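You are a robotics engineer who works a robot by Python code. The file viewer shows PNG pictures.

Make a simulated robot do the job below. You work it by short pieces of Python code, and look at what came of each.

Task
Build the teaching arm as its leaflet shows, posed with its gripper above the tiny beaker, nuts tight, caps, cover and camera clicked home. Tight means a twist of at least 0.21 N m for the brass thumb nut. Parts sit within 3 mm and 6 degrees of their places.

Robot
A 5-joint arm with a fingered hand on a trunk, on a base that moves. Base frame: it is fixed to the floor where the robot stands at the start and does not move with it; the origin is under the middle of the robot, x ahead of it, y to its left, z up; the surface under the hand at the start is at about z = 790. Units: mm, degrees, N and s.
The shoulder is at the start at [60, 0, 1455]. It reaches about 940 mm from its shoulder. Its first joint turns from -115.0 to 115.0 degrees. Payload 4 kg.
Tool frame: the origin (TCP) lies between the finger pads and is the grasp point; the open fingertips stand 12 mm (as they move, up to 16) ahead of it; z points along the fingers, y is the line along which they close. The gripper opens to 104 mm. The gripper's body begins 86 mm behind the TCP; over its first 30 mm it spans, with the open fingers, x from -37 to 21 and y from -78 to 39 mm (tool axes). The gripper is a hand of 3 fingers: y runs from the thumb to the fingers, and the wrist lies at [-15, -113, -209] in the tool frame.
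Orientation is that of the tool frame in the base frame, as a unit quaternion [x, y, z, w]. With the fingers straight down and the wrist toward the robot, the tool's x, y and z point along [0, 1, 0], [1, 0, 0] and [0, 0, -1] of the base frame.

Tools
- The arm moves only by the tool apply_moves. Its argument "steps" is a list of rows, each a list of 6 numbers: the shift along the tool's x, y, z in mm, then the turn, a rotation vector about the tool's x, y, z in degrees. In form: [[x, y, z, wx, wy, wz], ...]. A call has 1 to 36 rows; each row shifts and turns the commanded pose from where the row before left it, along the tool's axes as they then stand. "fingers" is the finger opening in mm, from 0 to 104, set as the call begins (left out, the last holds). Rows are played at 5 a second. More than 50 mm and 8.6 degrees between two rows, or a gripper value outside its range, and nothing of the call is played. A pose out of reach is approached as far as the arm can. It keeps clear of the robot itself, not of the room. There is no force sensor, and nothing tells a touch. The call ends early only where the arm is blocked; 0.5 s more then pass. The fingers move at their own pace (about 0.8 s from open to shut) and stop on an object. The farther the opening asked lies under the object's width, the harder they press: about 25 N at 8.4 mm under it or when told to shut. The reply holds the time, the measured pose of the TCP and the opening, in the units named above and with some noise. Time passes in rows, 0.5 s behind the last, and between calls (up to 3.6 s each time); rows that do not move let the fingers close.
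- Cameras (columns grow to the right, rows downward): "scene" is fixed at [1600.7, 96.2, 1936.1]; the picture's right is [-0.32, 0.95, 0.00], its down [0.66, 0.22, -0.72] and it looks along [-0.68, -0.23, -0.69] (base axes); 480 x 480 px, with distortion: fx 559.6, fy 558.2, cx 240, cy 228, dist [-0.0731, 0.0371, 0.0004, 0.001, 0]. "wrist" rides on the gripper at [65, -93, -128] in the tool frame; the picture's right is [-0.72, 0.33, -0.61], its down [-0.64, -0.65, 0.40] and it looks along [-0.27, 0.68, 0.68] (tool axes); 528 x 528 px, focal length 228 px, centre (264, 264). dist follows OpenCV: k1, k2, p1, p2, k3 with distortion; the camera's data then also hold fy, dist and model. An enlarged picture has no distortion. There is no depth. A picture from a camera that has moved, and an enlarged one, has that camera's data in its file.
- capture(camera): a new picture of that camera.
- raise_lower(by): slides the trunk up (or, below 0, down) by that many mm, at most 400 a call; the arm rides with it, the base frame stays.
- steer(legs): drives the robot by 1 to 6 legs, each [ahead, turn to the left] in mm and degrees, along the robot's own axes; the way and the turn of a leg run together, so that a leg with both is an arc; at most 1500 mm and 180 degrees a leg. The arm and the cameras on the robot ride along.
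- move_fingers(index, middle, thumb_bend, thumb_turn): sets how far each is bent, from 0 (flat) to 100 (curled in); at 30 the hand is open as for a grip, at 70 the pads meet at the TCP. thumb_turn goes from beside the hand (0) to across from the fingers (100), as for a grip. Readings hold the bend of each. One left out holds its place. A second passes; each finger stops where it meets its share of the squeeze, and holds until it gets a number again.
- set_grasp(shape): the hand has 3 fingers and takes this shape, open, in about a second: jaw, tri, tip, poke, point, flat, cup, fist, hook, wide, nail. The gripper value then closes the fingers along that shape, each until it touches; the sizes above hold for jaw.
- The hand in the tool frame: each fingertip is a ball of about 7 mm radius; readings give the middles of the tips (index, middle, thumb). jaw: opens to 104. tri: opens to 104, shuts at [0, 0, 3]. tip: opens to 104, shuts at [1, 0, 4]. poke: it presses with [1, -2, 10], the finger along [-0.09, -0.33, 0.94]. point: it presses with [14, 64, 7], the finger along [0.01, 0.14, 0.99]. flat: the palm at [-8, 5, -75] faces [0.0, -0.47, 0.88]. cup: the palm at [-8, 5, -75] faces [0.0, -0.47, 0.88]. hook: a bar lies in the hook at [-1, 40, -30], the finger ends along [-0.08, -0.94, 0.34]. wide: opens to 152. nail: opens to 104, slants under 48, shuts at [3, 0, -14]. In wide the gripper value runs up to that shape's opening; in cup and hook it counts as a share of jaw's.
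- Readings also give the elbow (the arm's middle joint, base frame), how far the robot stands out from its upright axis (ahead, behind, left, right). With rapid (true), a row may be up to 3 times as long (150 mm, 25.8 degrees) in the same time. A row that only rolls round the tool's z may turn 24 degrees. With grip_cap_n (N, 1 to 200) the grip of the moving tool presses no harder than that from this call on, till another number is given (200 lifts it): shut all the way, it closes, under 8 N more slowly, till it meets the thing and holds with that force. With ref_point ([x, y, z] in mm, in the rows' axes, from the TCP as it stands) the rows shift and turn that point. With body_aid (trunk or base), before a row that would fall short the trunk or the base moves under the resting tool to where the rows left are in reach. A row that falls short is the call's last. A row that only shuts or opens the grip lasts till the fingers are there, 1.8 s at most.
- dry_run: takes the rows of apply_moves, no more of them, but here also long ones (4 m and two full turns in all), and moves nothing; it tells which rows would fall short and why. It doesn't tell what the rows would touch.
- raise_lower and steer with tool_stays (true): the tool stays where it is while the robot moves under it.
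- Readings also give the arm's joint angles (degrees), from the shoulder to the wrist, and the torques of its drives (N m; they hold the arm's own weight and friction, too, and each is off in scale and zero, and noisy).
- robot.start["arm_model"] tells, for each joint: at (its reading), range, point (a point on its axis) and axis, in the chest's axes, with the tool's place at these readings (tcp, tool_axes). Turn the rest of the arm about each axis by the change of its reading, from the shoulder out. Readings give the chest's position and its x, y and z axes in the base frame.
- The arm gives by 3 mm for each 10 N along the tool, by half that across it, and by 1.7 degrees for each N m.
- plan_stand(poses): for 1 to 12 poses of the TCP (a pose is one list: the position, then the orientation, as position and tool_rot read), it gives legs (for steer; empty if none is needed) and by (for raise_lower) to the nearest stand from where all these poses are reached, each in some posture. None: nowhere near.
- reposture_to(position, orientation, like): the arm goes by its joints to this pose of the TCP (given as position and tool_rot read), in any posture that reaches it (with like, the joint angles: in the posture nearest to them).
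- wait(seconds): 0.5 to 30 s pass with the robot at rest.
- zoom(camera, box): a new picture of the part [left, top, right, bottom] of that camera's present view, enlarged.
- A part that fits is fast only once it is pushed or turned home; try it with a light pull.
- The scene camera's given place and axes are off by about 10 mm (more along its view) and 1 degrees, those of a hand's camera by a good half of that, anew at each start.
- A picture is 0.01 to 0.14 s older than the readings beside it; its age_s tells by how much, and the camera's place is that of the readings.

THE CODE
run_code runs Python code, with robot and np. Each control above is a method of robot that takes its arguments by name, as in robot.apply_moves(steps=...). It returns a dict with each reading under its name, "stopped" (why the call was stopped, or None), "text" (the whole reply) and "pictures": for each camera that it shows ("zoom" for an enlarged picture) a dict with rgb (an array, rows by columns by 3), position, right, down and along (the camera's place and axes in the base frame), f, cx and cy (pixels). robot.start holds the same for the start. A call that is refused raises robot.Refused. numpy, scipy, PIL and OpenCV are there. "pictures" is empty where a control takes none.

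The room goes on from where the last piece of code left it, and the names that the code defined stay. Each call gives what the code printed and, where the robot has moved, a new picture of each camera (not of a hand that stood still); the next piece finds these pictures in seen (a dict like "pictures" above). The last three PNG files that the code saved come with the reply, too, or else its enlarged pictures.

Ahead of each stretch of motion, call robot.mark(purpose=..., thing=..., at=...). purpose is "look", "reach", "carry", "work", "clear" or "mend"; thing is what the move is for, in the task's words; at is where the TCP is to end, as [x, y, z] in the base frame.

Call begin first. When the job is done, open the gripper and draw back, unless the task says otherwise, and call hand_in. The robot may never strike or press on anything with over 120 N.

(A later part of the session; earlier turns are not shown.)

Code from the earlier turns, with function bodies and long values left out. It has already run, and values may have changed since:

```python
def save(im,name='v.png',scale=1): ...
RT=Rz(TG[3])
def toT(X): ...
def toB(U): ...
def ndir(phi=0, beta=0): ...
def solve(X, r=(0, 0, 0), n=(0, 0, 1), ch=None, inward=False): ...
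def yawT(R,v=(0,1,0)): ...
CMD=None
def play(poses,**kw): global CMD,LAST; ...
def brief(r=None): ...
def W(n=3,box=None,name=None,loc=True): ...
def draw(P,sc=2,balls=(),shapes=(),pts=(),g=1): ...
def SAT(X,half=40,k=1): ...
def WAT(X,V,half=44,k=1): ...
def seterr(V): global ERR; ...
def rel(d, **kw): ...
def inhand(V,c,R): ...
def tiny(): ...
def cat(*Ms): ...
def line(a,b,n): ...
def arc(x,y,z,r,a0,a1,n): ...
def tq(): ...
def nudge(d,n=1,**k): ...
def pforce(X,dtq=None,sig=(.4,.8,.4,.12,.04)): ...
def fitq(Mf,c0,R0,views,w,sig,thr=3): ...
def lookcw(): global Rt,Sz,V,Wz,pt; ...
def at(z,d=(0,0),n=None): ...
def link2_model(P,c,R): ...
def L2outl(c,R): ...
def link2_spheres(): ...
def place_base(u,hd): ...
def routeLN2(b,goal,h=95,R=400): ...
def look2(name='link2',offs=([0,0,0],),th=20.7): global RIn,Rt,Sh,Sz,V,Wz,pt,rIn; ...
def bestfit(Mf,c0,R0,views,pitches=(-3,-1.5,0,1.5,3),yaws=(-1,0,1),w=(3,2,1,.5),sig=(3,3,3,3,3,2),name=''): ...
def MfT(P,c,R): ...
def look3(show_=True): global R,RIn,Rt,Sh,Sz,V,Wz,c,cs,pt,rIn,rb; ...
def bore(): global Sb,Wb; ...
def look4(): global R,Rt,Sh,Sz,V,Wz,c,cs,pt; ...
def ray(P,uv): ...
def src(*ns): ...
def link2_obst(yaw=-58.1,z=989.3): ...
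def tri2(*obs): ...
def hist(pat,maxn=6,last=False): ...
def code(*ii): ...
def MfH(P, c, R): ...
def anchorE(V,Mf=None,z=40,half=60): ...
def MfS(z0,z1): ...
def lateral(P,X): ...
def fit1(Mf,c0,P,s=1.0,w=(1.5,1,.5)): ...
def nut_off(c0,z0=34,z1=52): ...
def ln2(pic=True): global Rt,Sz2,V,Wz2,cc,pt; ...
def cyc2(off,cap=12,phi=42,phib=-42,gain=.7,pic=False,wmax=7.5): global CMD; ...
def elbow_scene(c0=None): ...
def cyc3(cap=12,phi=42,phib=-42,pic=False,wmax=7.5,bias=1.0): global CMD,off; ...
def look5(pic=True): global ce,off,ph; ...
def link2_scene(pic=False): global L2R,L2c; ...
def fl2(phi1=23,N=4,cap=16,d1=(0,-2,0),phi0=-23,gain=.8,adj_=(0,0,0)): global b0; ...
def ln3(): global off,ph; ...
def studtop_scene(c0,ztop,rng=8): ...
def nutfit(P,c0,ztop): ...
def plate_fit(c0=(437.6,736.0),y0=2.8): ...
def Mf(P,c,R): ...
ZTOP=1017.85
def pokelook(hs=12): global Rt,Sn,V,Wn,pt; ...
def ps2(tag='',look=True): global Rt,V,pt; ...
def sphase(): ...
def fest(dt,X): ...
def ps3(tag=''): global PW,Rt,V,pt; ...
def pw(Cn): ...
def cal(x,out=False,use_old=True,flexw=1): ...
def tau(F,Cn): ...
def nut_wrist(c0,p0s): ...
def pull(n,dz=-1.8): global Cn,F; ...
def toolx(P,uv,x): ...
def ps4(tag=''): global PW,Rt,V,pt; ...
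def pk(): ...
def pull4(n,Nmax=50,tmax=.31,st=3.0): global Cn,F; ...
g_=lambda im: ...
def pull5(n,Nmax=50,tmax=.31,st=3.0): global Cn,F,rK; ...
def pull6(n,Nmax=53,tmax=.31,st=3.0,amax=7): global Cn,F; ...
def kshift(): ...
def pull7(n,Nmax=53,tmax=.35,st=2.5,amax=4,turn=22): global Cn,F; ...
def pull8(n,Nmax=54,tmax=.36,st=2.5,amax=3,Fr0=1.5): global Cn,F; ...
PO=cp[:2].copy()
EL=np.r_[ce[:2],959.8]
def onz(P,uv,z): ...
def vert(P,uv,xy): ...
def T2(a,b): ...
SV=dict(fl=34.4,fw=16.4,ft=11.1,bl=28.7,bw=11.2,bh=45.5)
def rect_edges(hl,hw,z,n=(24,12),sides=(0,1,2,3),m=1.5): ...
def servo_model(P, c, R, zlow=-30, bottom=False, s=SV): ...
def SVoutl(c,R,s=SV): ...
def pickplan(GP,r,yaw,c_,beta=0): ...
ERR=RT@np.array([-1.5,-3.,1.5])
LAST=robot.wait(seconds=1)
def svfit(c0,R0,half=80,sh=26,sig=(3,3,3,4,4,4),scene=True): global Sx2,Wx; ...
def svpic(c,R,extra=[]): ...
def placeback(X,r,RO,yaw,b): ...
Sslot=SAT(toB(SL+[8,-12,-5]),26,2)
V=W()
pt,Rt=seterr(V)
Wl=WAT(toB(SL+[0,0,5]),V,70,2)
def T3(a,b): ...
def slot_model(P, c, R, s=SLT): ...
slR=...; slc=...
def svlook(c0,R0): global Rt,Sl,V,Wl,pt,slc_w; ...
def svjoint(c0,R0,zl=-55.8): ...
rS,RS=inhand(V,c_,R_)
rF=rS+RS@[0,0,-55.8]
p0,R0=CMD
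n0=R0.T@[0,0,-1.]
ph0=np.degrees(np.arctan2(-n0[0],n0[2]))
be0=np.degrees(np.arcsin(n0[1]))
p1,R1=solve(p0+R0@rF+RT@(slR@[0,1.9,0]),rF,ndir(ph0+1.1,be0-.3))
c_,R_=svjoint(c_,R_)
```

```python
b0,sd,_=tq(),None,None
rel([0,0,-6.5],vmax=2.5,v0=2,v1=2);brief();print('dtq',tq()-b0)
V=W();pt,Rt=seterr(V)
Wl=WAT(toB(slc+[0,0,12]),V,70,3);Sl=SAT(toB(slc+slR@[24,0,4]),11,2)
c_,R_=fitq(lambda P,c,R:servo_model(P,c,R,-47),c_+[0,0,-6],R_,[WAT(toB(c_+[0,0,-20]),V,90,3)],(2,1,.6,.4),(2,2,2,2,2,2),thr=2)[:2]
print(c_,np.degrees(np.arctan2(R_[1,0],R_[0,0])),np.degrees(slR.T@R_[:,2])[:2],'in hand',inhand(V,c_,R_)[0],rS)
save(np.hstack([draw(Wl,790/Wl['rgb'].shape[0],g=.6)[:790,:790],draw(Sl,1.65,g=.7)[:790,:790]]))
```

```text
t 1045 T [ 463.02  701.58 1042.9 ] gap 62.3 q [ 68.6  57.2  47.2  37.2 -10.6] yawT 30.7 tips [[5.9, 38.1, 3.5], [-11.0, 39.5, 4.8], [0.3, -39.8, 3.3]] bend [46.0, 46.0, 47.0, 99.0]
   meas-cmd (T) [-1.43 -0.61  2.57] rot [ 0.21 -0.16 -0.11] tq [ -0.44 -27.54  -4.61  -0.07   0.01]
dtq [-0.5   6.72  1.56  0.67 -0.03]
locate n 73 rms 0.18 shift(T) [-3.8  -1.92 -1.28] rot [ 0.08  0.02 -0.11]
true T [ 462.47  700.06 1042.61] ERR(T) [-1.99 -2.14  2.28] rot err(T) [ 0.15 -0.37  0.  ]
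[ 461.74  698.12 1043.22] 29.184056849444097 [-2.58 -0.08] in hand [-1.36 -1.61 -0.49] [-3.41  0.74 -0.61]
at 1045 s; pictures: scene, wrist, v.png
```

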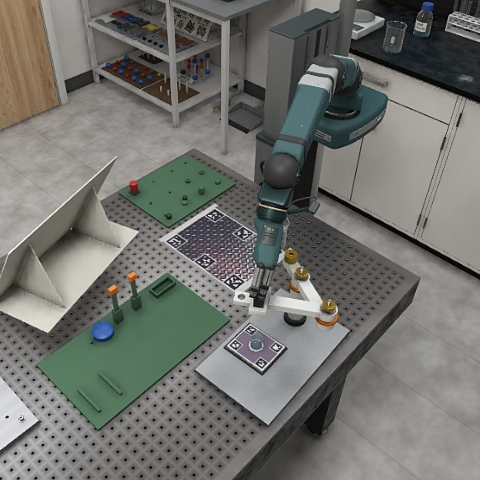

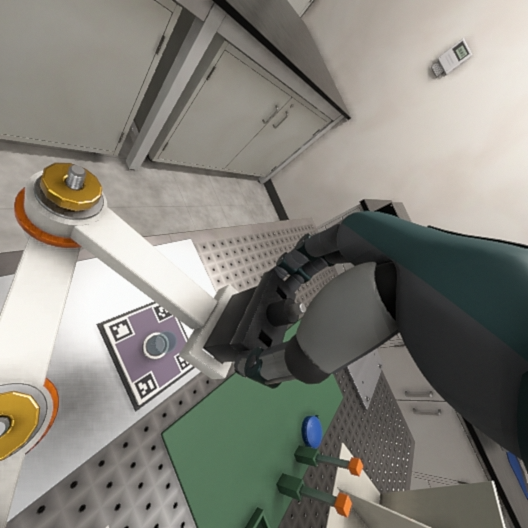

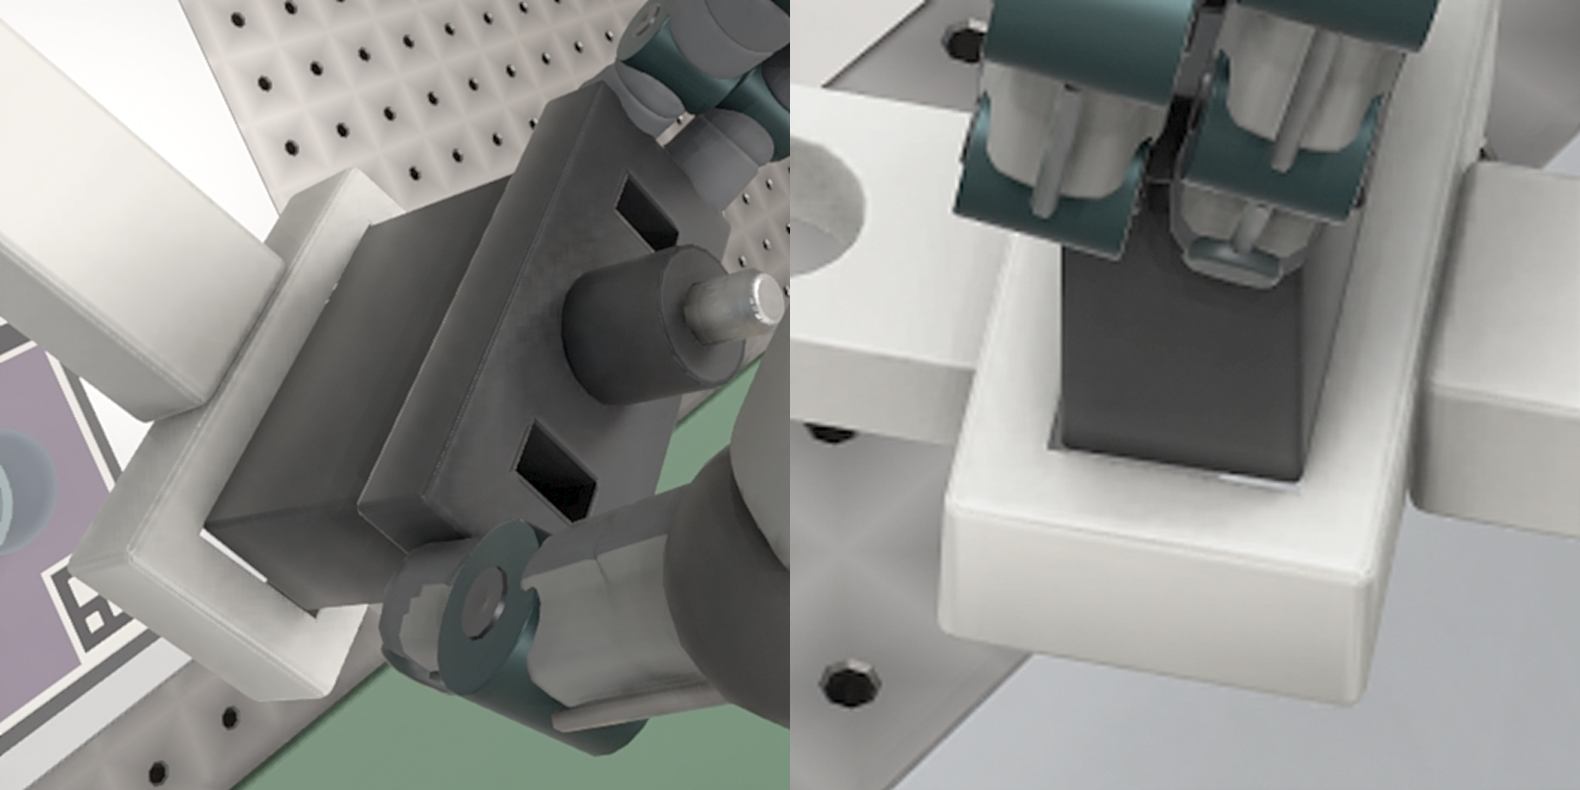

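```python
ey=slR[:,1];ex=slR[:,0]
nudge(-.5*ey+[0,0,3.2],1);nudge(-.45*ey,1)
def peek():
    global V,pt,Rt,Wl,Sl
    V=W();pt,Rt=seterr(V);print('dtq',(tq()-b0).round(2),LAST['fingertips'])
    Wl=WAT(toB(slc+[0,0,12]),V,70,3);Sl=SAT(toB(slc+slR@[24,0,4]),11,2)
    save(np.hstack([draw(Wl,790/Wl['rgb'].shape[0],g=.6)[:790,:790],draw(Sl,1.65,g=.7)[:790,:790]]))
peek()
```

```text
locate n 73 rms 0.25 shift(T) [-3.03 -1.64 -1.21] rot [ 0.02  0.1  -0.02]
true T [ 462.5   699.16 1043.23] ERR(T) [-2.44 -2.22 -0.3 ] rot err(T) [ 0.09 -0.29 -0.02]
dtq [-0.62  2.26 -0.31  0.36 -0.06] [[4.4, 38.0, 4.3], [-11.0, 39.5, 4.8], [0.7, -38.7, 3.9]]
at 1046 s; pictures: scene, wrist, v.png
```

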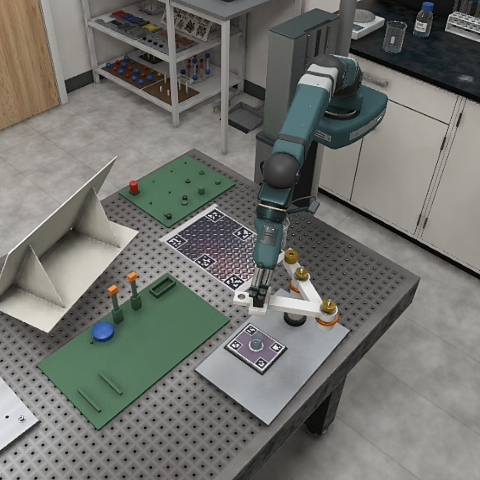

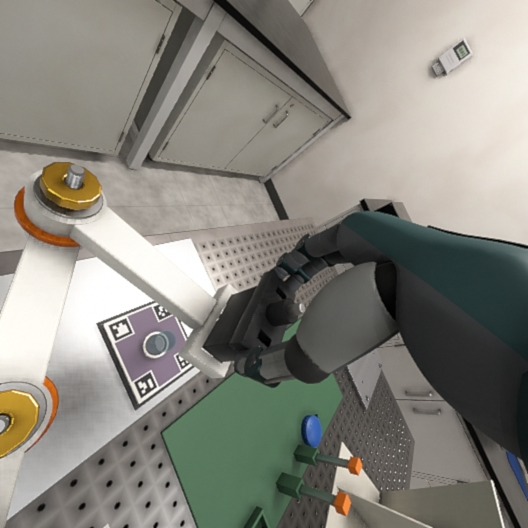

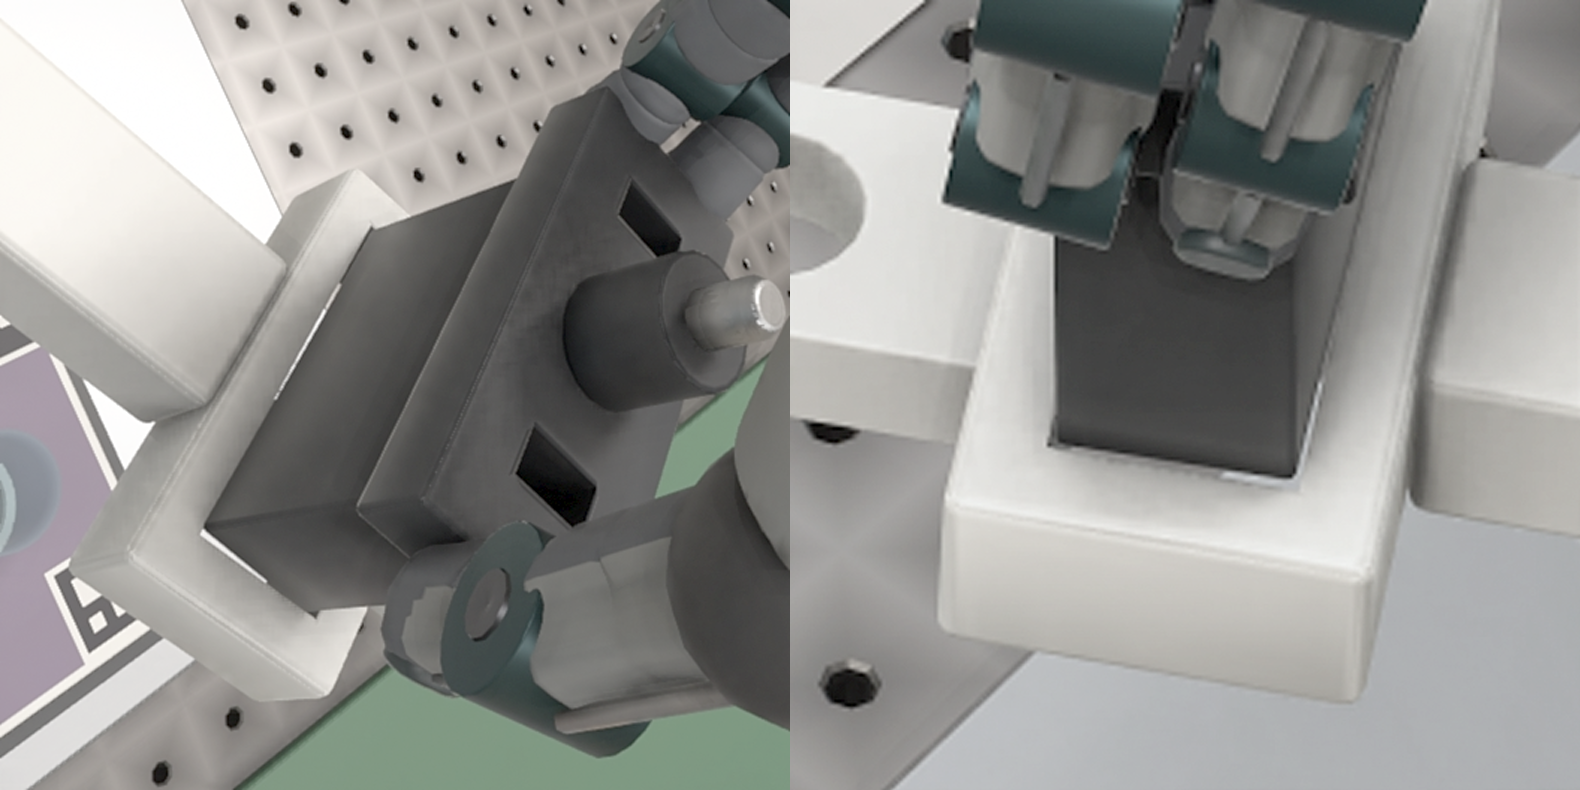

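```python
p0,R0=CMD;n0=R0.T@[0,0,-1.];ph0=np.degrees(np.arctan2(-n0[0],n0[2]));be0=np.degrees(np.arcsin(n0[1]))
rE=rS+RS@[28.6,0,-55.8]
p1,R1=solve(p0+R0@rE+[0,0,1.6],rE,ndir(ph0-.4,be0))
print('dyaw',yawT(R1)-yawT(R0))
play([CMD,(p1,R1)]);peek()
```

```text
dyaw 0.47445800832603524
locate n 70 rms 0.16 shift(T) [-2.8  -1.27 -1.24] rot [-0.1   0.06 -0.05]
true T [ 462.69  699.36 1044.7 ] ERR(T) [-2.16 -2.14 -0.41] rot err(T) [ 0.08 -0.35  0.09]
dtq [-0.19 -0.31 -0.47  0.02 -0.08] [[5.9, 38.0, 3.9], [-11.0, 39.5, 4.8], [0.1, -38.6, 3.5]]
at 1047 s; pictures: scene, wrist, v.png
```

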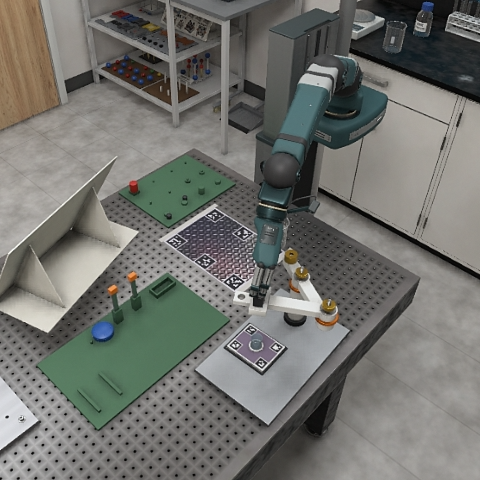

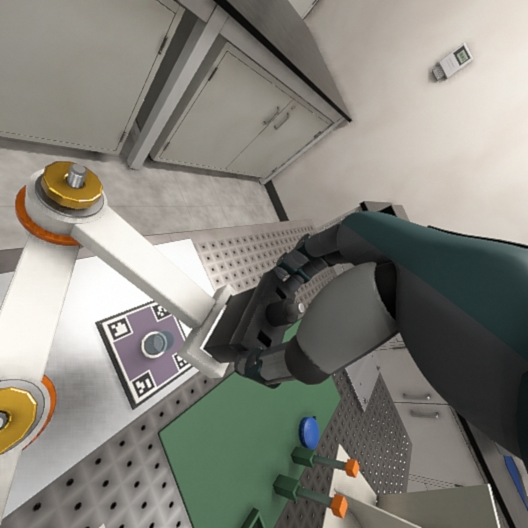

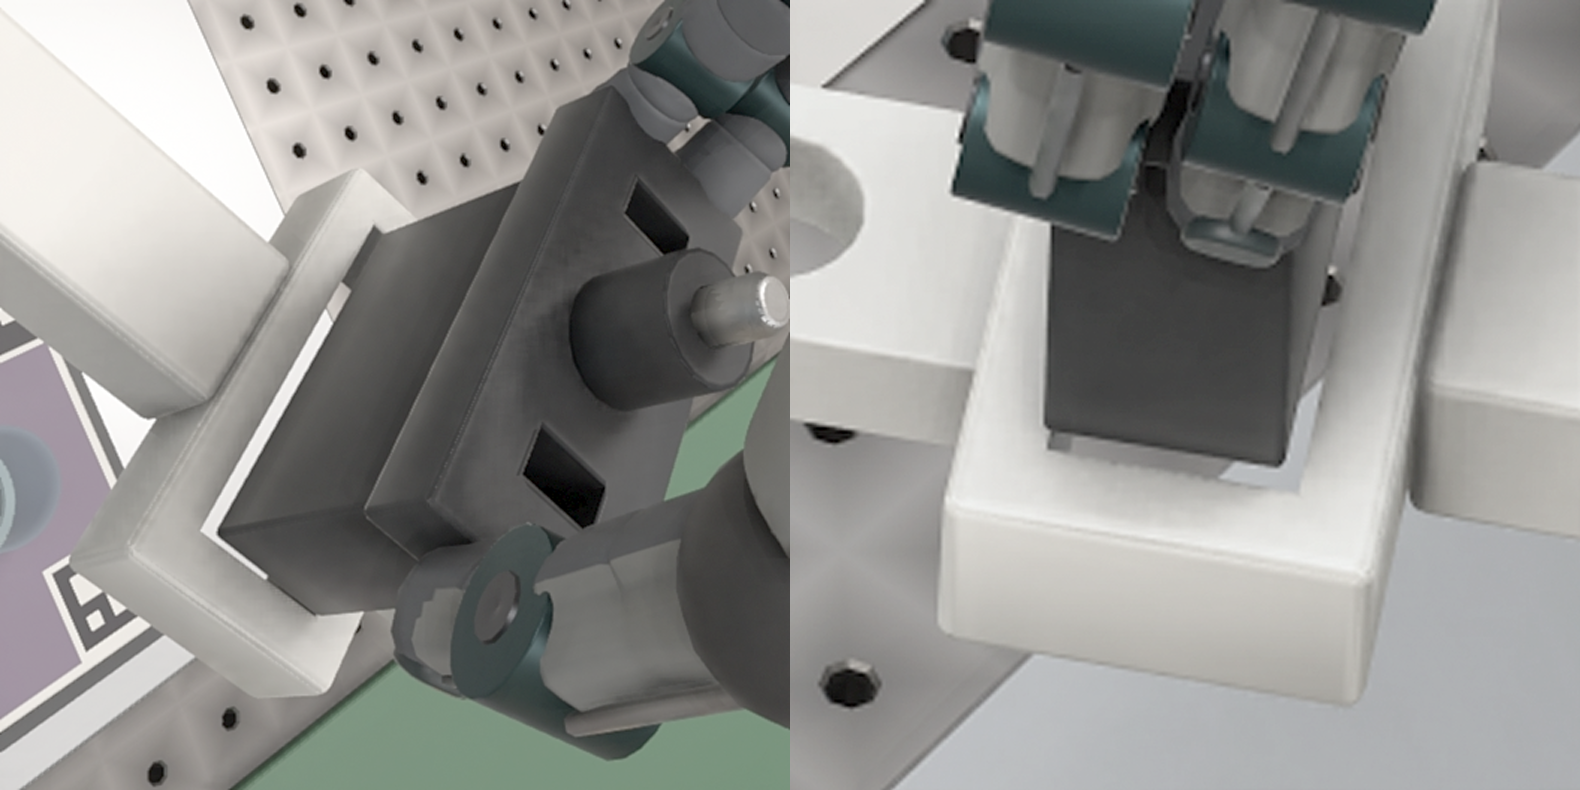

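```python
p0,R0=CMD;d=RT@(.85*ey+.55*ex)
play([CMD,(p0+d,R0),(p0+d+[0,0,-1.8],R0),(p0+d+[0,0,-3.8],R0)]);peek()
```

```text
locate n 75 rms 0.14 shift(T) [-2.81 -0.58 -0.63] rot [-0.01  0.05 -0.09]
true T [ 462.28  700.19 1042.93] ERR(T) [-2.6  -2.32  1.63] rot err(T) [ 0.14 -0.37  0.08]
dtq [0.55 5.16 0.37 0.47 0.  ] [[6.0, 37.0, 3.6], [-11.0, 38.2, 3.6], [-1.0, -36.8, 3.7]]
at 1048 s; pictures: scene, wrist, v.png
```

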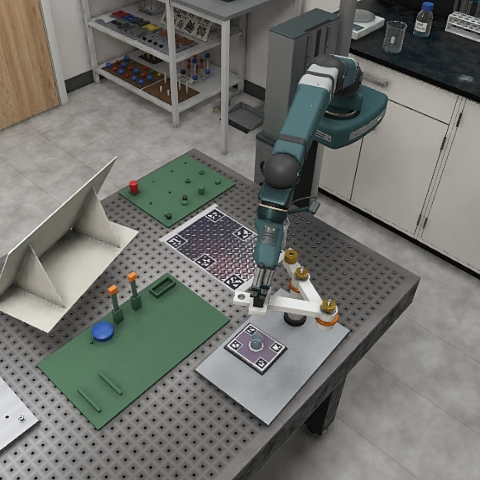

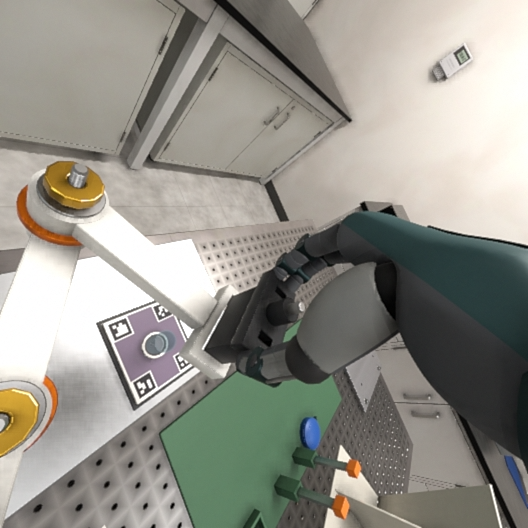

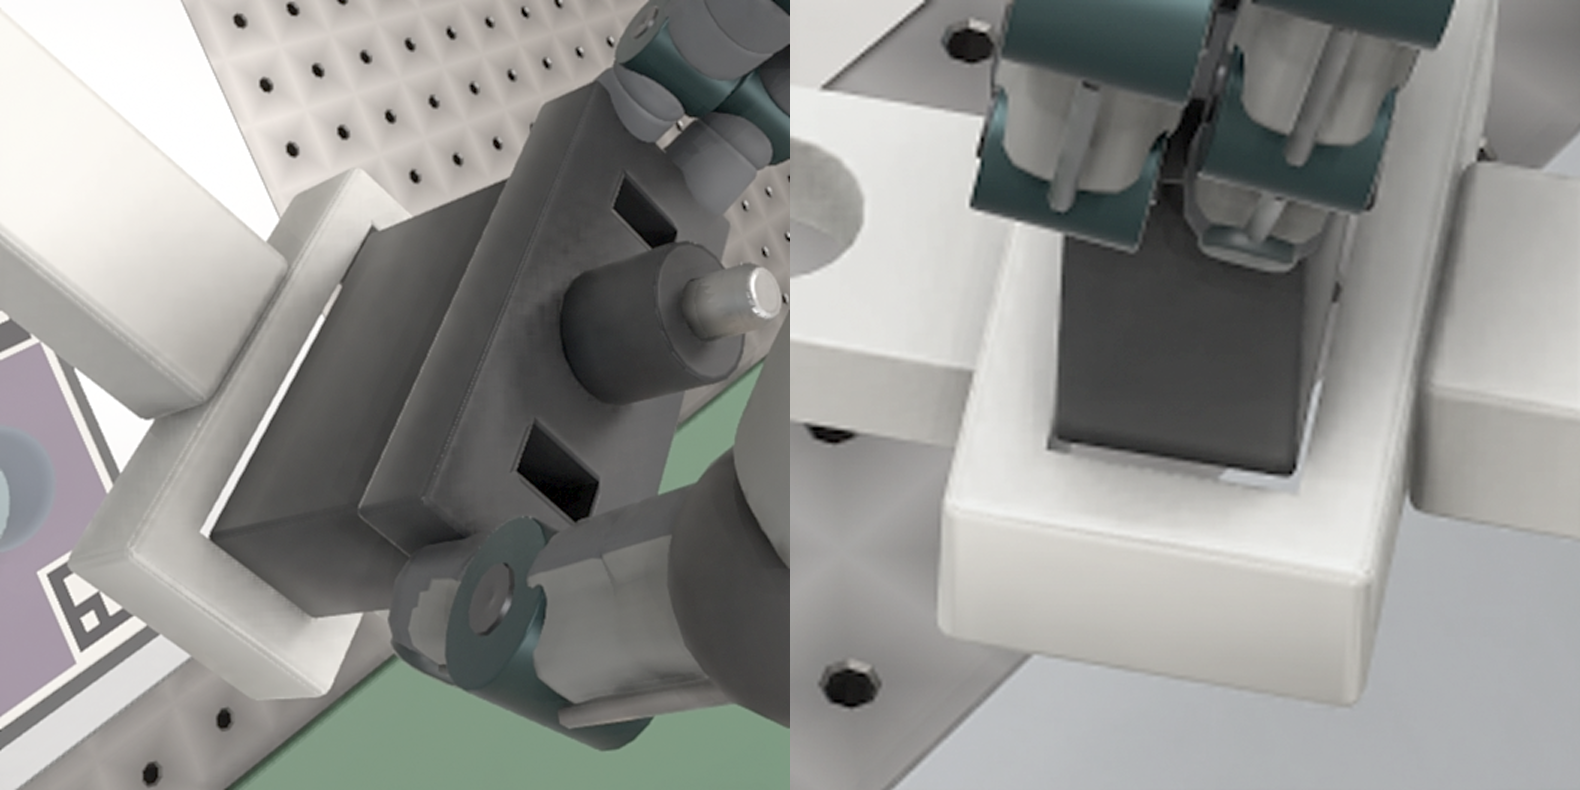

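```python
p0,R0=CMD;d=RT@(.45*ey+1.0*ex)
play([CMD,(p0+.3*d+[0,0,1.9],R0),(p0+d+[0,0,1.7],R0),(p0+d+[0,0,-.5],R0)]);peek()
```

```text
locate n 75 rms 0.17 shift(T) [-2.08 -0.69 -1.33] rot [-0.    0.01 -0.1 ]
true T [ 462.98  700.4  1042.59] ERR(T) [-2.52 -3.01  1.78] rot err(T) [ 0.06 -0.11  0.05]
dtq [-0.29  5.22  0.85  0.38 -0.09] [[5.8, 36.3, 4.0], [-10.5, 38.1, 3.9], [-0.3, -37.6, 2.8]]
at 1049 s; pictures: scene, wrist, v.png
```

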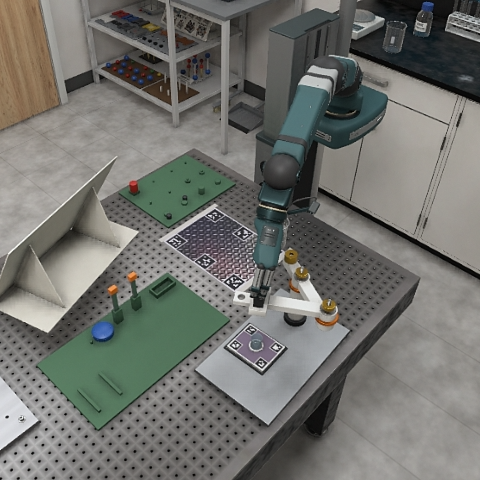

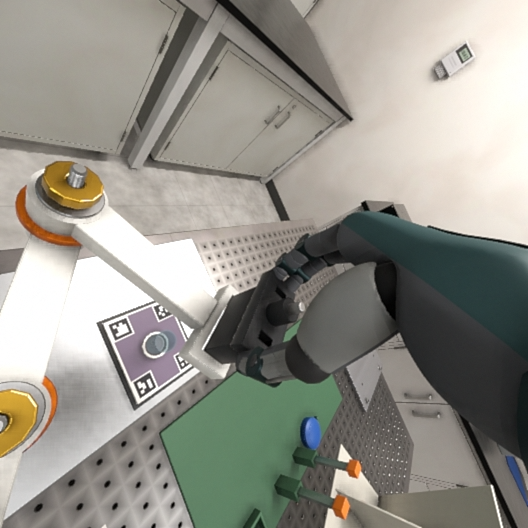

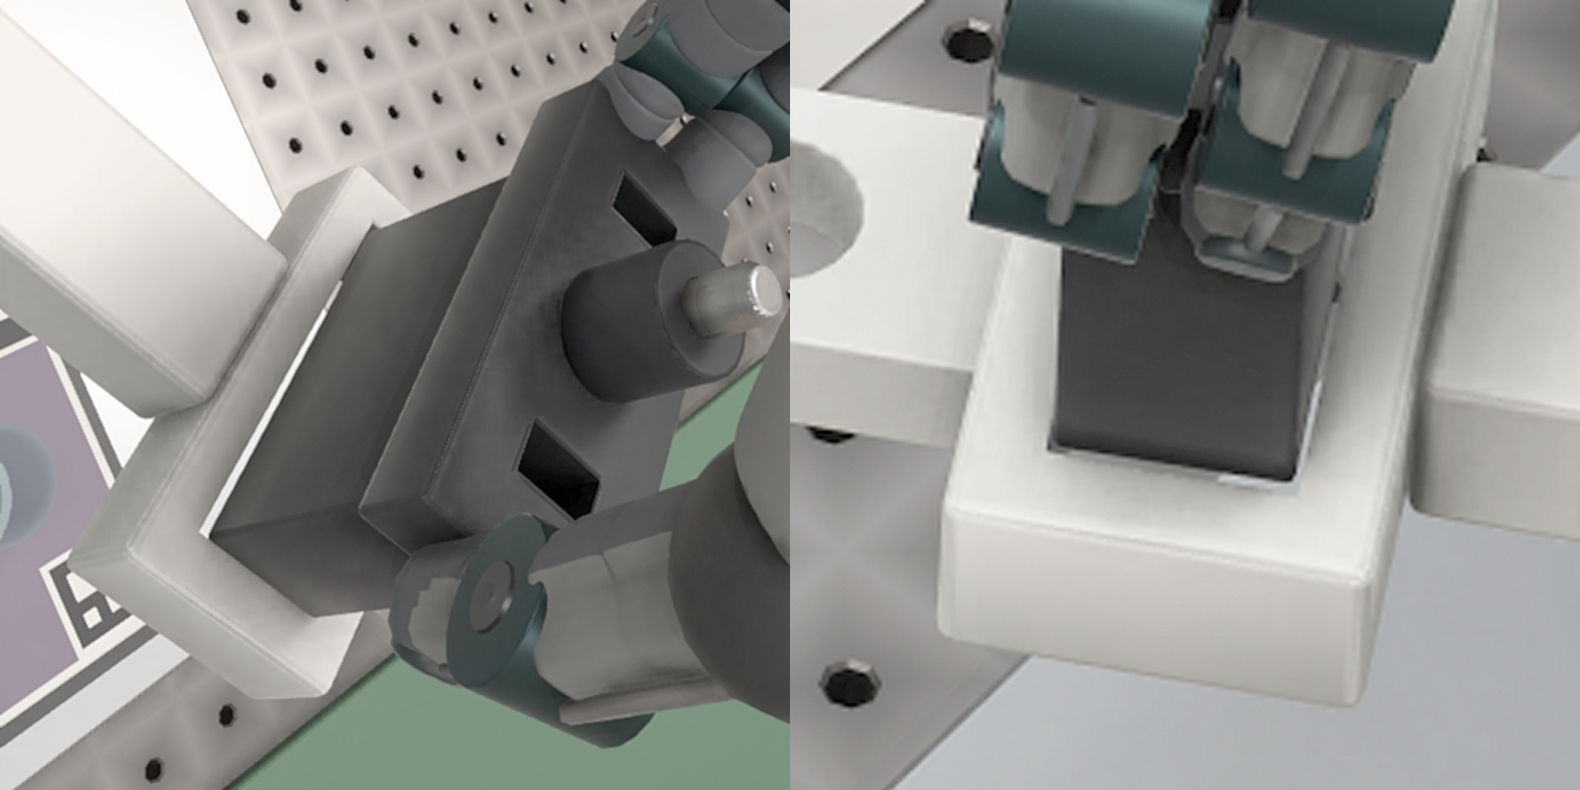

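```python
p0,R0=CMD;n0=R0.T@[0,0,-1.];ph0=np.degrees(np.arctan2(-n0[0],n0[2]));be0=np.degrees(np.arcsin(n0[1]))
XE=p0+R0@rE
play([CMD,solve(XE+RT@(-.2*ex+[0,0,.5]),rE,ndir(ph0,be0+1.6)),solve(XE+RT@(-.3*ex+[0,0,.3]),rE,ndir(ph0,be0+3.2))]);peek()
```

```text
locate n 76 rms 0.16 shift(T) [-3.29 -3.01  0.07] rot [-0.01  0.06 -0.1 ]
true T [ 466.03  701.76 1041.99] ERR(T) [-2.05 -2.77 -0.64] rot err(T) [ 0.1  -0.1  -0.08]
dtq [-0.54 -1.21 -0.68  0.14 -0.04] [[5.1, 36.2, 4.3], [-9.2, 37.3, 4.1], [1.2, -37.7, 3.1]]
at 1050 s; pictures: scene, wrist, v.png
```

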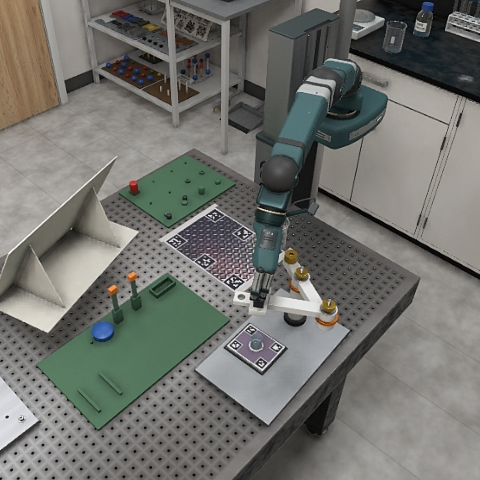

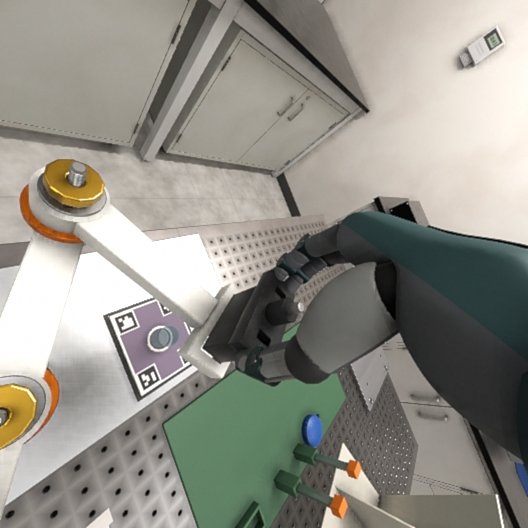

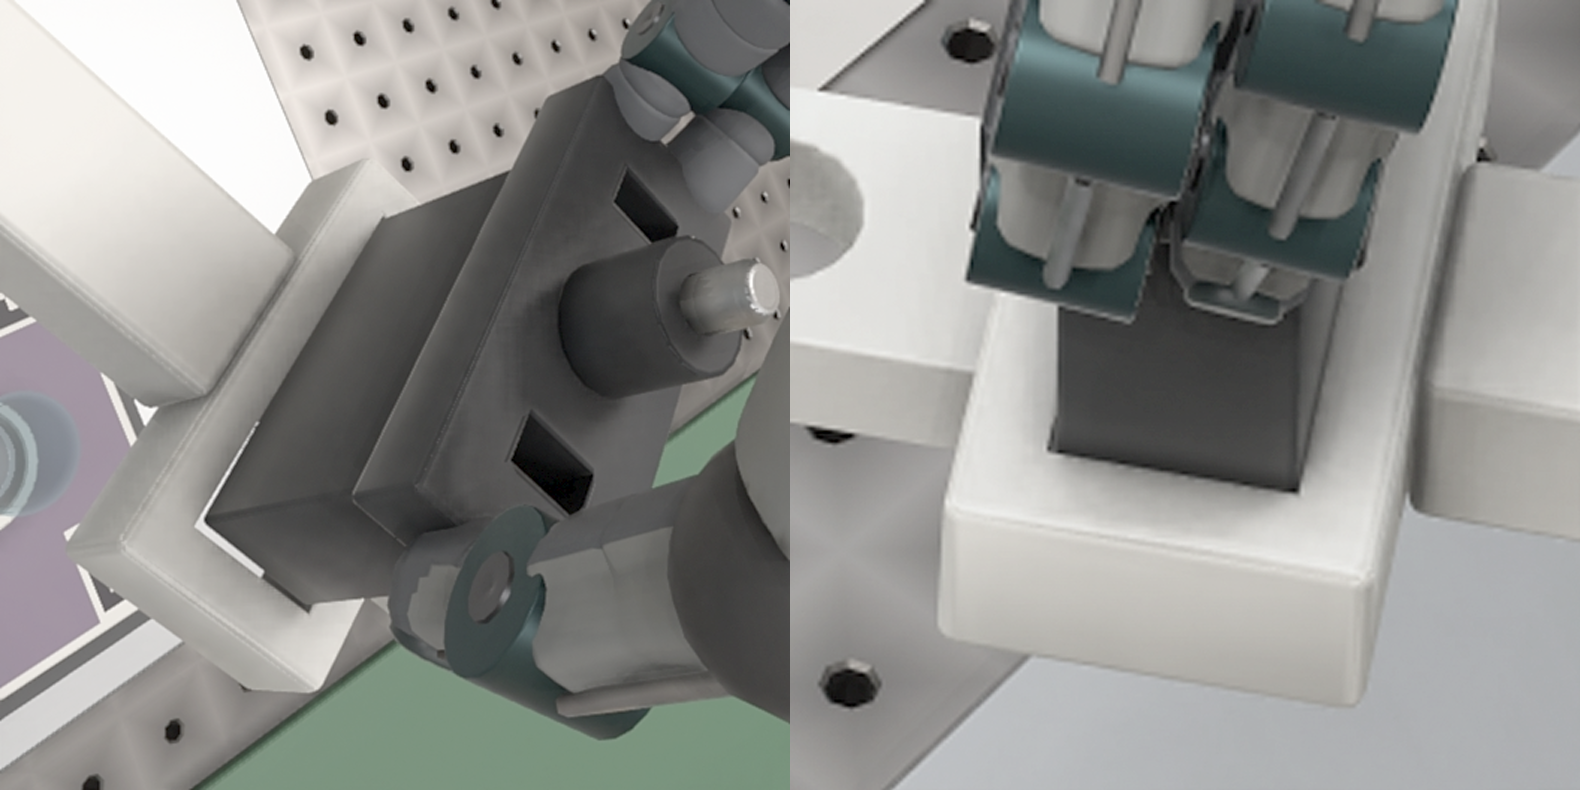

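```python
XE=CMD[0]+CMD[1]@rE
play([CMD,solve(XE+[0,0,-2],rE,ndir(ph0,be0+3.0)),solve(XE+[0,0,-4],rE,ndir(ph0,be0+2.2)),solve(XE+RT@(-.2*ex+[0,0,-6.5]),rE,ndir(ph0,be0+1.0)),solve(XE+RT@(-.3*ex+[0,0,-9]),rE,ndir(ph0,be0+.3))]);peek()
```

```text
locate n 67 rms 0.12 shift(T) [-2.06 -2.05  0.42] rot [-0.04  0.14 -0.01]
true T [ 462.65  700.05 1031.94] ERR(T) [-2.6  -3.17 -0.31] rot err(T) [ 0.01 -0.19  0.14]
dtq [-0.21  0.79 -0.26  0.17 -0.05] [[6.2, 36.3, 4.0], [-11.3, 36.6, 3.2], [1.2, -37.7, 3.1]]
at 1051 s; pictures: scene, wrist, v.png
```

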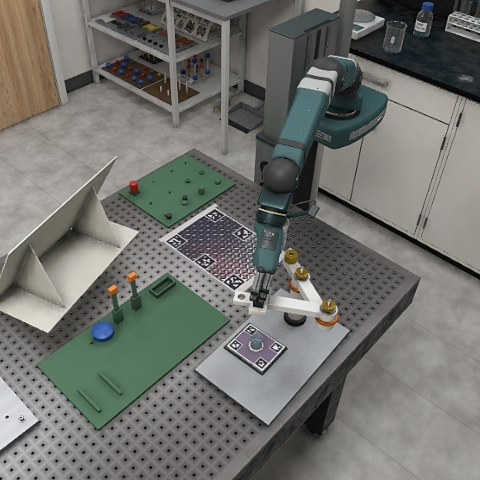

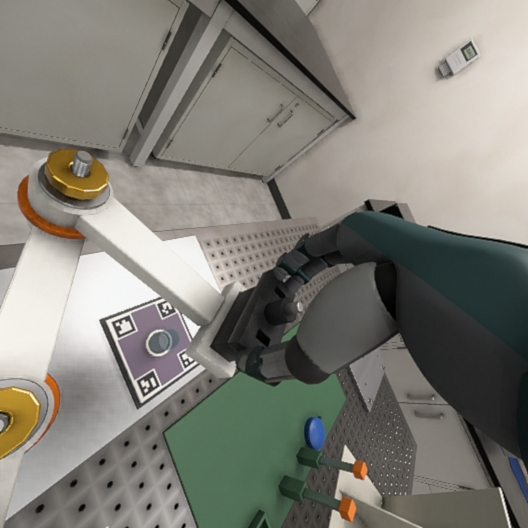

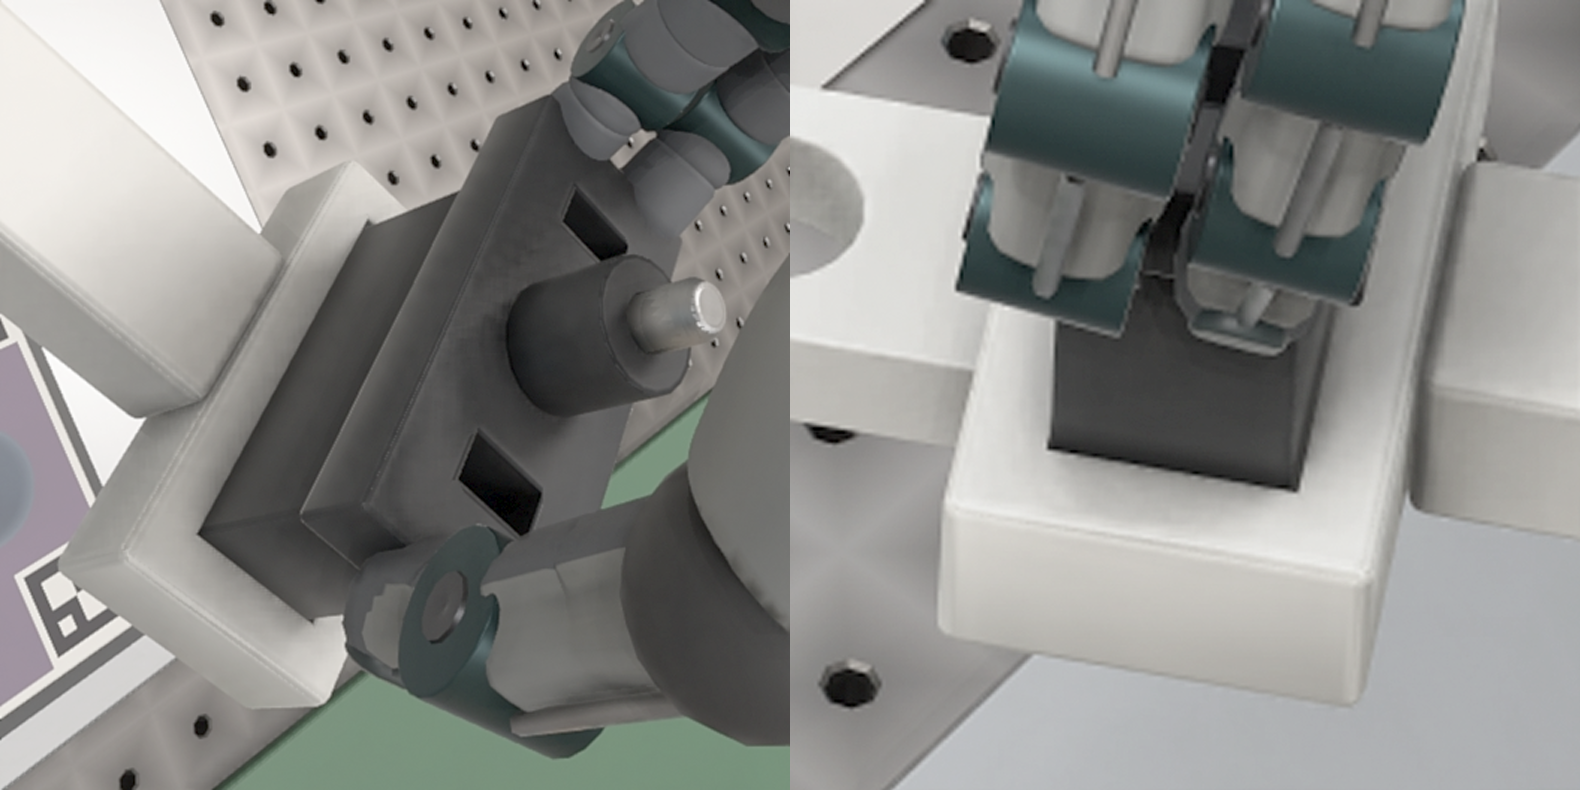

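```python
rel([[0,0,-29.5]],vmax=8,v0=4,v1=3);print('dtq',(tq()-b0).round(2))
SLN=np.array([468.5,699.9])
p0,R0=CMD;n0=R0.T@[0,0,-1.];ph0=np.degrees(np.arctan2(-n0[0],n0[2]));be0=np.degrees(np.arcsin(n0[1]));X0=p0+R0@rS;d=RT@(5.6*ex-1.5*ey)
play([CMD]+[solve(X0+d*k/3,rS,ndir(ph0-.8*k/3,be0)) for k in(1,2,3)])
def frame_model(P,c,R):
    o=R.T@(toT(P['position'])-c);sx=np.sign(o[0])
    return cat(line([sx*36.6,-16,-20],[sx*36.6,16,-20],20),line([sx*36.3,18.7,-19],[sx*36.3,18.7,-3],10),line([sx*36.3,-18.7,-19],[sx*36.3,-18.7,-3],10),arc(0,-41.2,-7.0,8.45,0,350,30),line([-13,-56.5,-7],[13,-56.5,-7],12))
def links_now(pic=False):
    global EL,slc,slR,ex,ey
    ce,Pe=studtop_scene(EL[:2],ZTOP,1.5);EL=np.r_[ce[:2],959.8]
    P=SAT(toB(slc+[10,-14,-8]),26,2)
    Rs=[fitq(lambda P,c,R:cat(arc(0,0,0,8.45,0,350,40)),HOLE0+o,np.eye(3),[P],(1.5,.8,.4),(3,3,.001,.001,.001,.001)) for o in [a*ex+b*ey for a in(-2,0,2,4,6,8) for b in(-2,0,2)]]
    h,_,n,m=max(Rs,key=lambda r:r[2]);d=(h-ce)[:2];y2=np.degrees(np.arctan2(d[1],d[0]));y1=np.degrees(np.arctan2(*(ce[:2]-PO)[::-1]))
    print('hole',h.round(2),n,m,'len %.1f'%np.linalg.norm(d),'link1 %.2f link2 %.2f'%(y1,y2),'slot',(ce[:2]+149.5*d/np.linalg.norm(d)).round(2))
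    if pic: save(draw(P,2,(),[('c',[*h,8.45])]))
    return h,y1,y2
# the hole as seen before the servo went in
Rs=[fitq(lambda P,c,R:cat(arc(0,0,0,8.45,0,350,40)),slc-41.2*ey+[0,0,z],np.eye(3),[Sslot],(1.5,.8,.4),(3,3,.001,.001,.001,.001)) for z in(-8,-7,-6,-5)]
for r in Rs: print(r[0].round(2),(slR.T@(r[0]-slc)).round(2),r[2:])
HOLE0=min(Rs,key=lambda r:abs((r[0]-slc)@ex))[0]
h,y1,y2=links_now(True);print('dtq',(tq()-b0).round(2),LAST['fingertips'])
```

```text
dtq [-0.1  -0.35  0.12  0.02  0.  ]
[485.52 662.45 980.19] [  0.13 -41.74  -8.  ] (40, 40)
[486.17 662.99 981.19] [  0.97 -41.62  -7.  ] (40, 40)
[486.82 663.55 982.19] [  1.81 -41.48  -6.  ] (40, 40)
[487.48 664.11 983.19] [  2.66 -41.34  -5.  ] (40, 40)
[ 386.31  826.06 1017.85] 57 57
hole [487.56 663.7  980.19] 40 40 len 191.3 link1 63.41 link2 -58.05 slot [465.42 699.2 ]
dtq [-0.18 -0.6  -0.78 -0.86  0.01] [[5.8, 34.8, 4.4], [-10.7, 34.9, 2.9], [1.4, -37.8, 2.6]]
at 1053 s; pictures: scene, wrist, v.png
```

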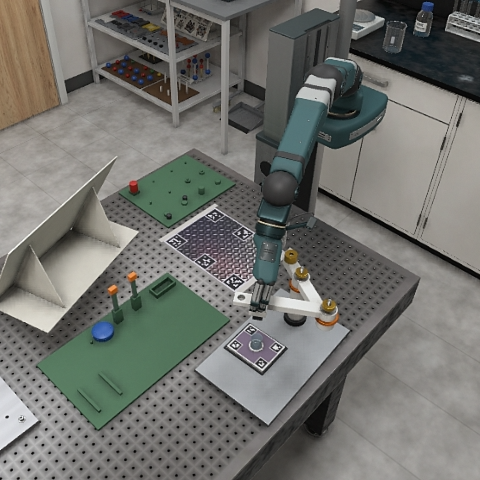

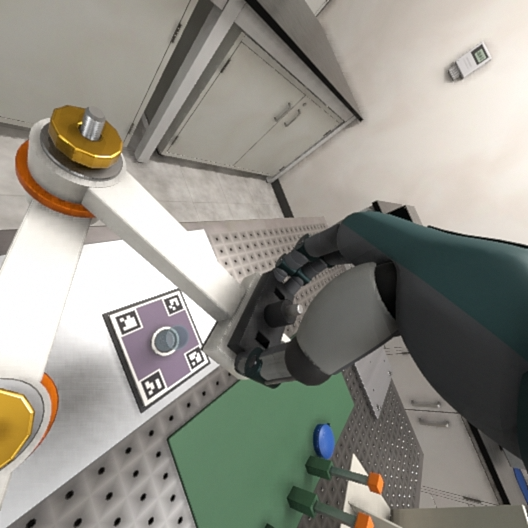

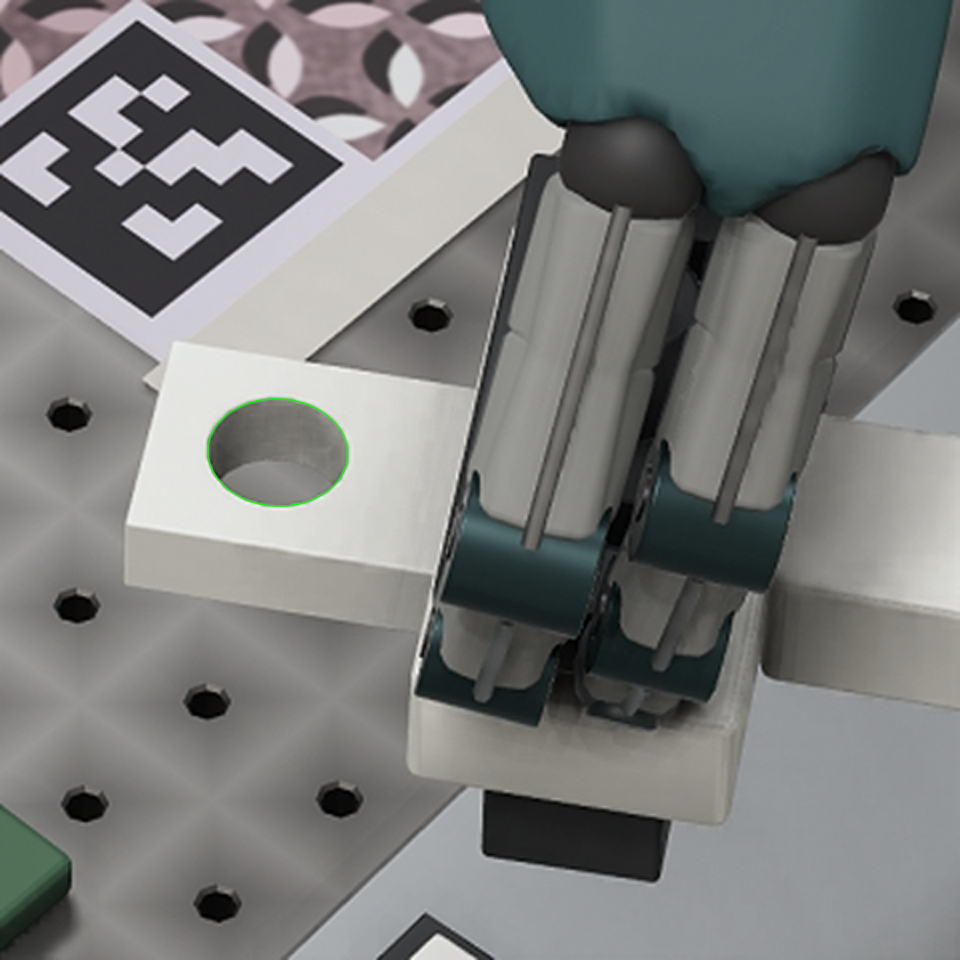

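```python
nudge(3.2*ex-1.6*ey,2)
h,y1,y2=links_now(True);print('dtq',(tq()-b0).round(2),LAST['fingertips'],'F',pforce(np.r_[SLN,996])[0].round(1))
cp,Pp=studtop_scene(PO,990.8,1.5)
```

```text
[ 386.05  826.23 1017.85] 56 56
hole [488.63 664.69 980.19] 40 40 len 191.4 link1 63.55 link2 -57.58 slot [466.19 700.02]
dtq [ 0.62 -1.41 -1.74 -1.37  0.01] [[5.8, 33.3, 4.1], [-8.9, 33.1, 4.7], [1.5, -39.6, 2.7]] F [ 7.8  2.5 -0. ]
[328.28 710.15 990.8 ] 57 57
at 1054 s; pictures: scene, wrist, v.png
```

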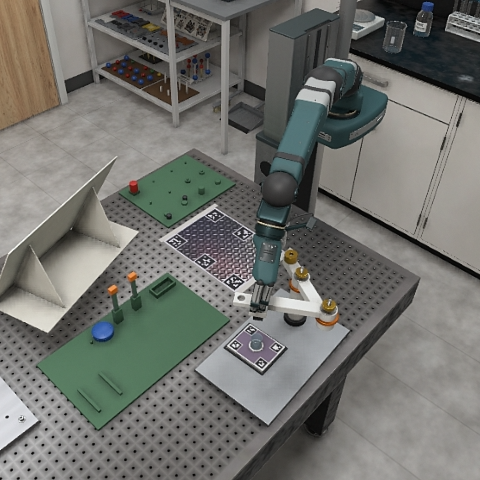

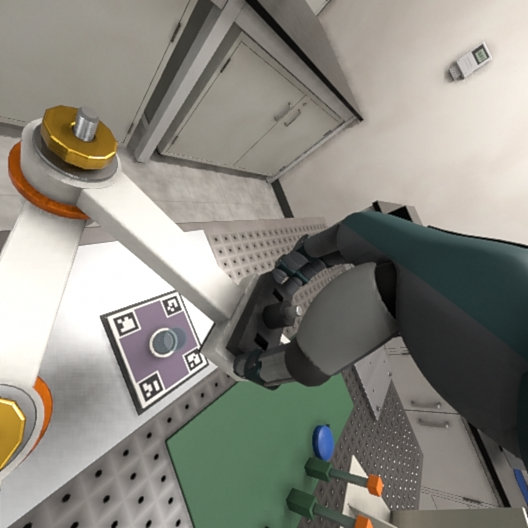

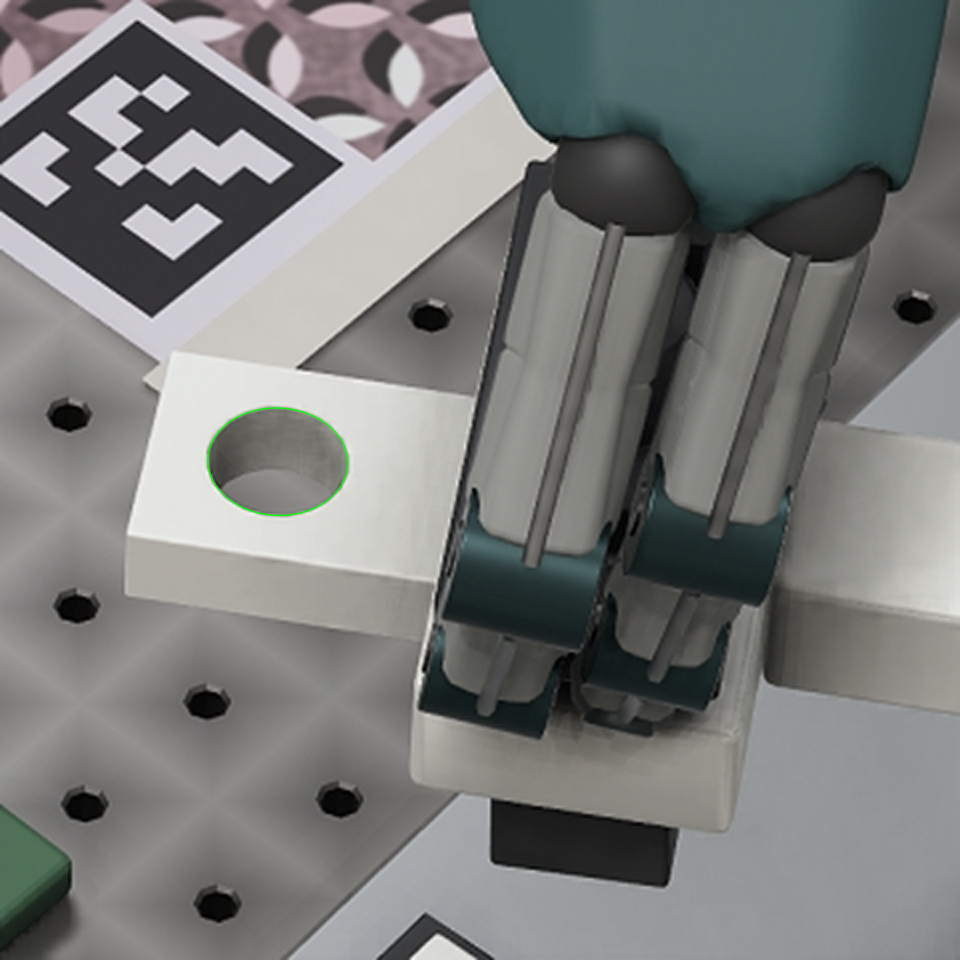

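```python
h,y1,y2=links_now()
nudge(1.8*ex,1)
h,y1,y2=links_now(True);print('dtq',(tq()-b0).round(2),LAST['fingertips'],'F',pforce(np.r_[SLN,996])[0].round(1))
cp,Pp=studtop_scene(PO,990.8,1.5)
```

```text
[ 386.06  826.23 1017.85] 58 58
hole [488.63 664.69 980.19] 40 40 len 191.4 link1 63.54 link2 -57.58 slot [466.2  700.02]
[ 385.88  826.36 1017.85] 58 58
hole [489.58 665.55 980.18] 40 40 len 191.3 link1 63.64 link2 -57.18 slot [466.9  700.72]
dtq [ 0.46 -0.15 -1.65 -1.53  0.  ] [[5.8, 33.3, 4.1], [-8.9, 33.1, 4.7], [1.3, -41.3, 3.1]] F [ 9.3  3.3 -1.6]
[328.28 710.16 990.8 ] 57 57
at 1055 s; pictures: scene, wrist, v.png
```

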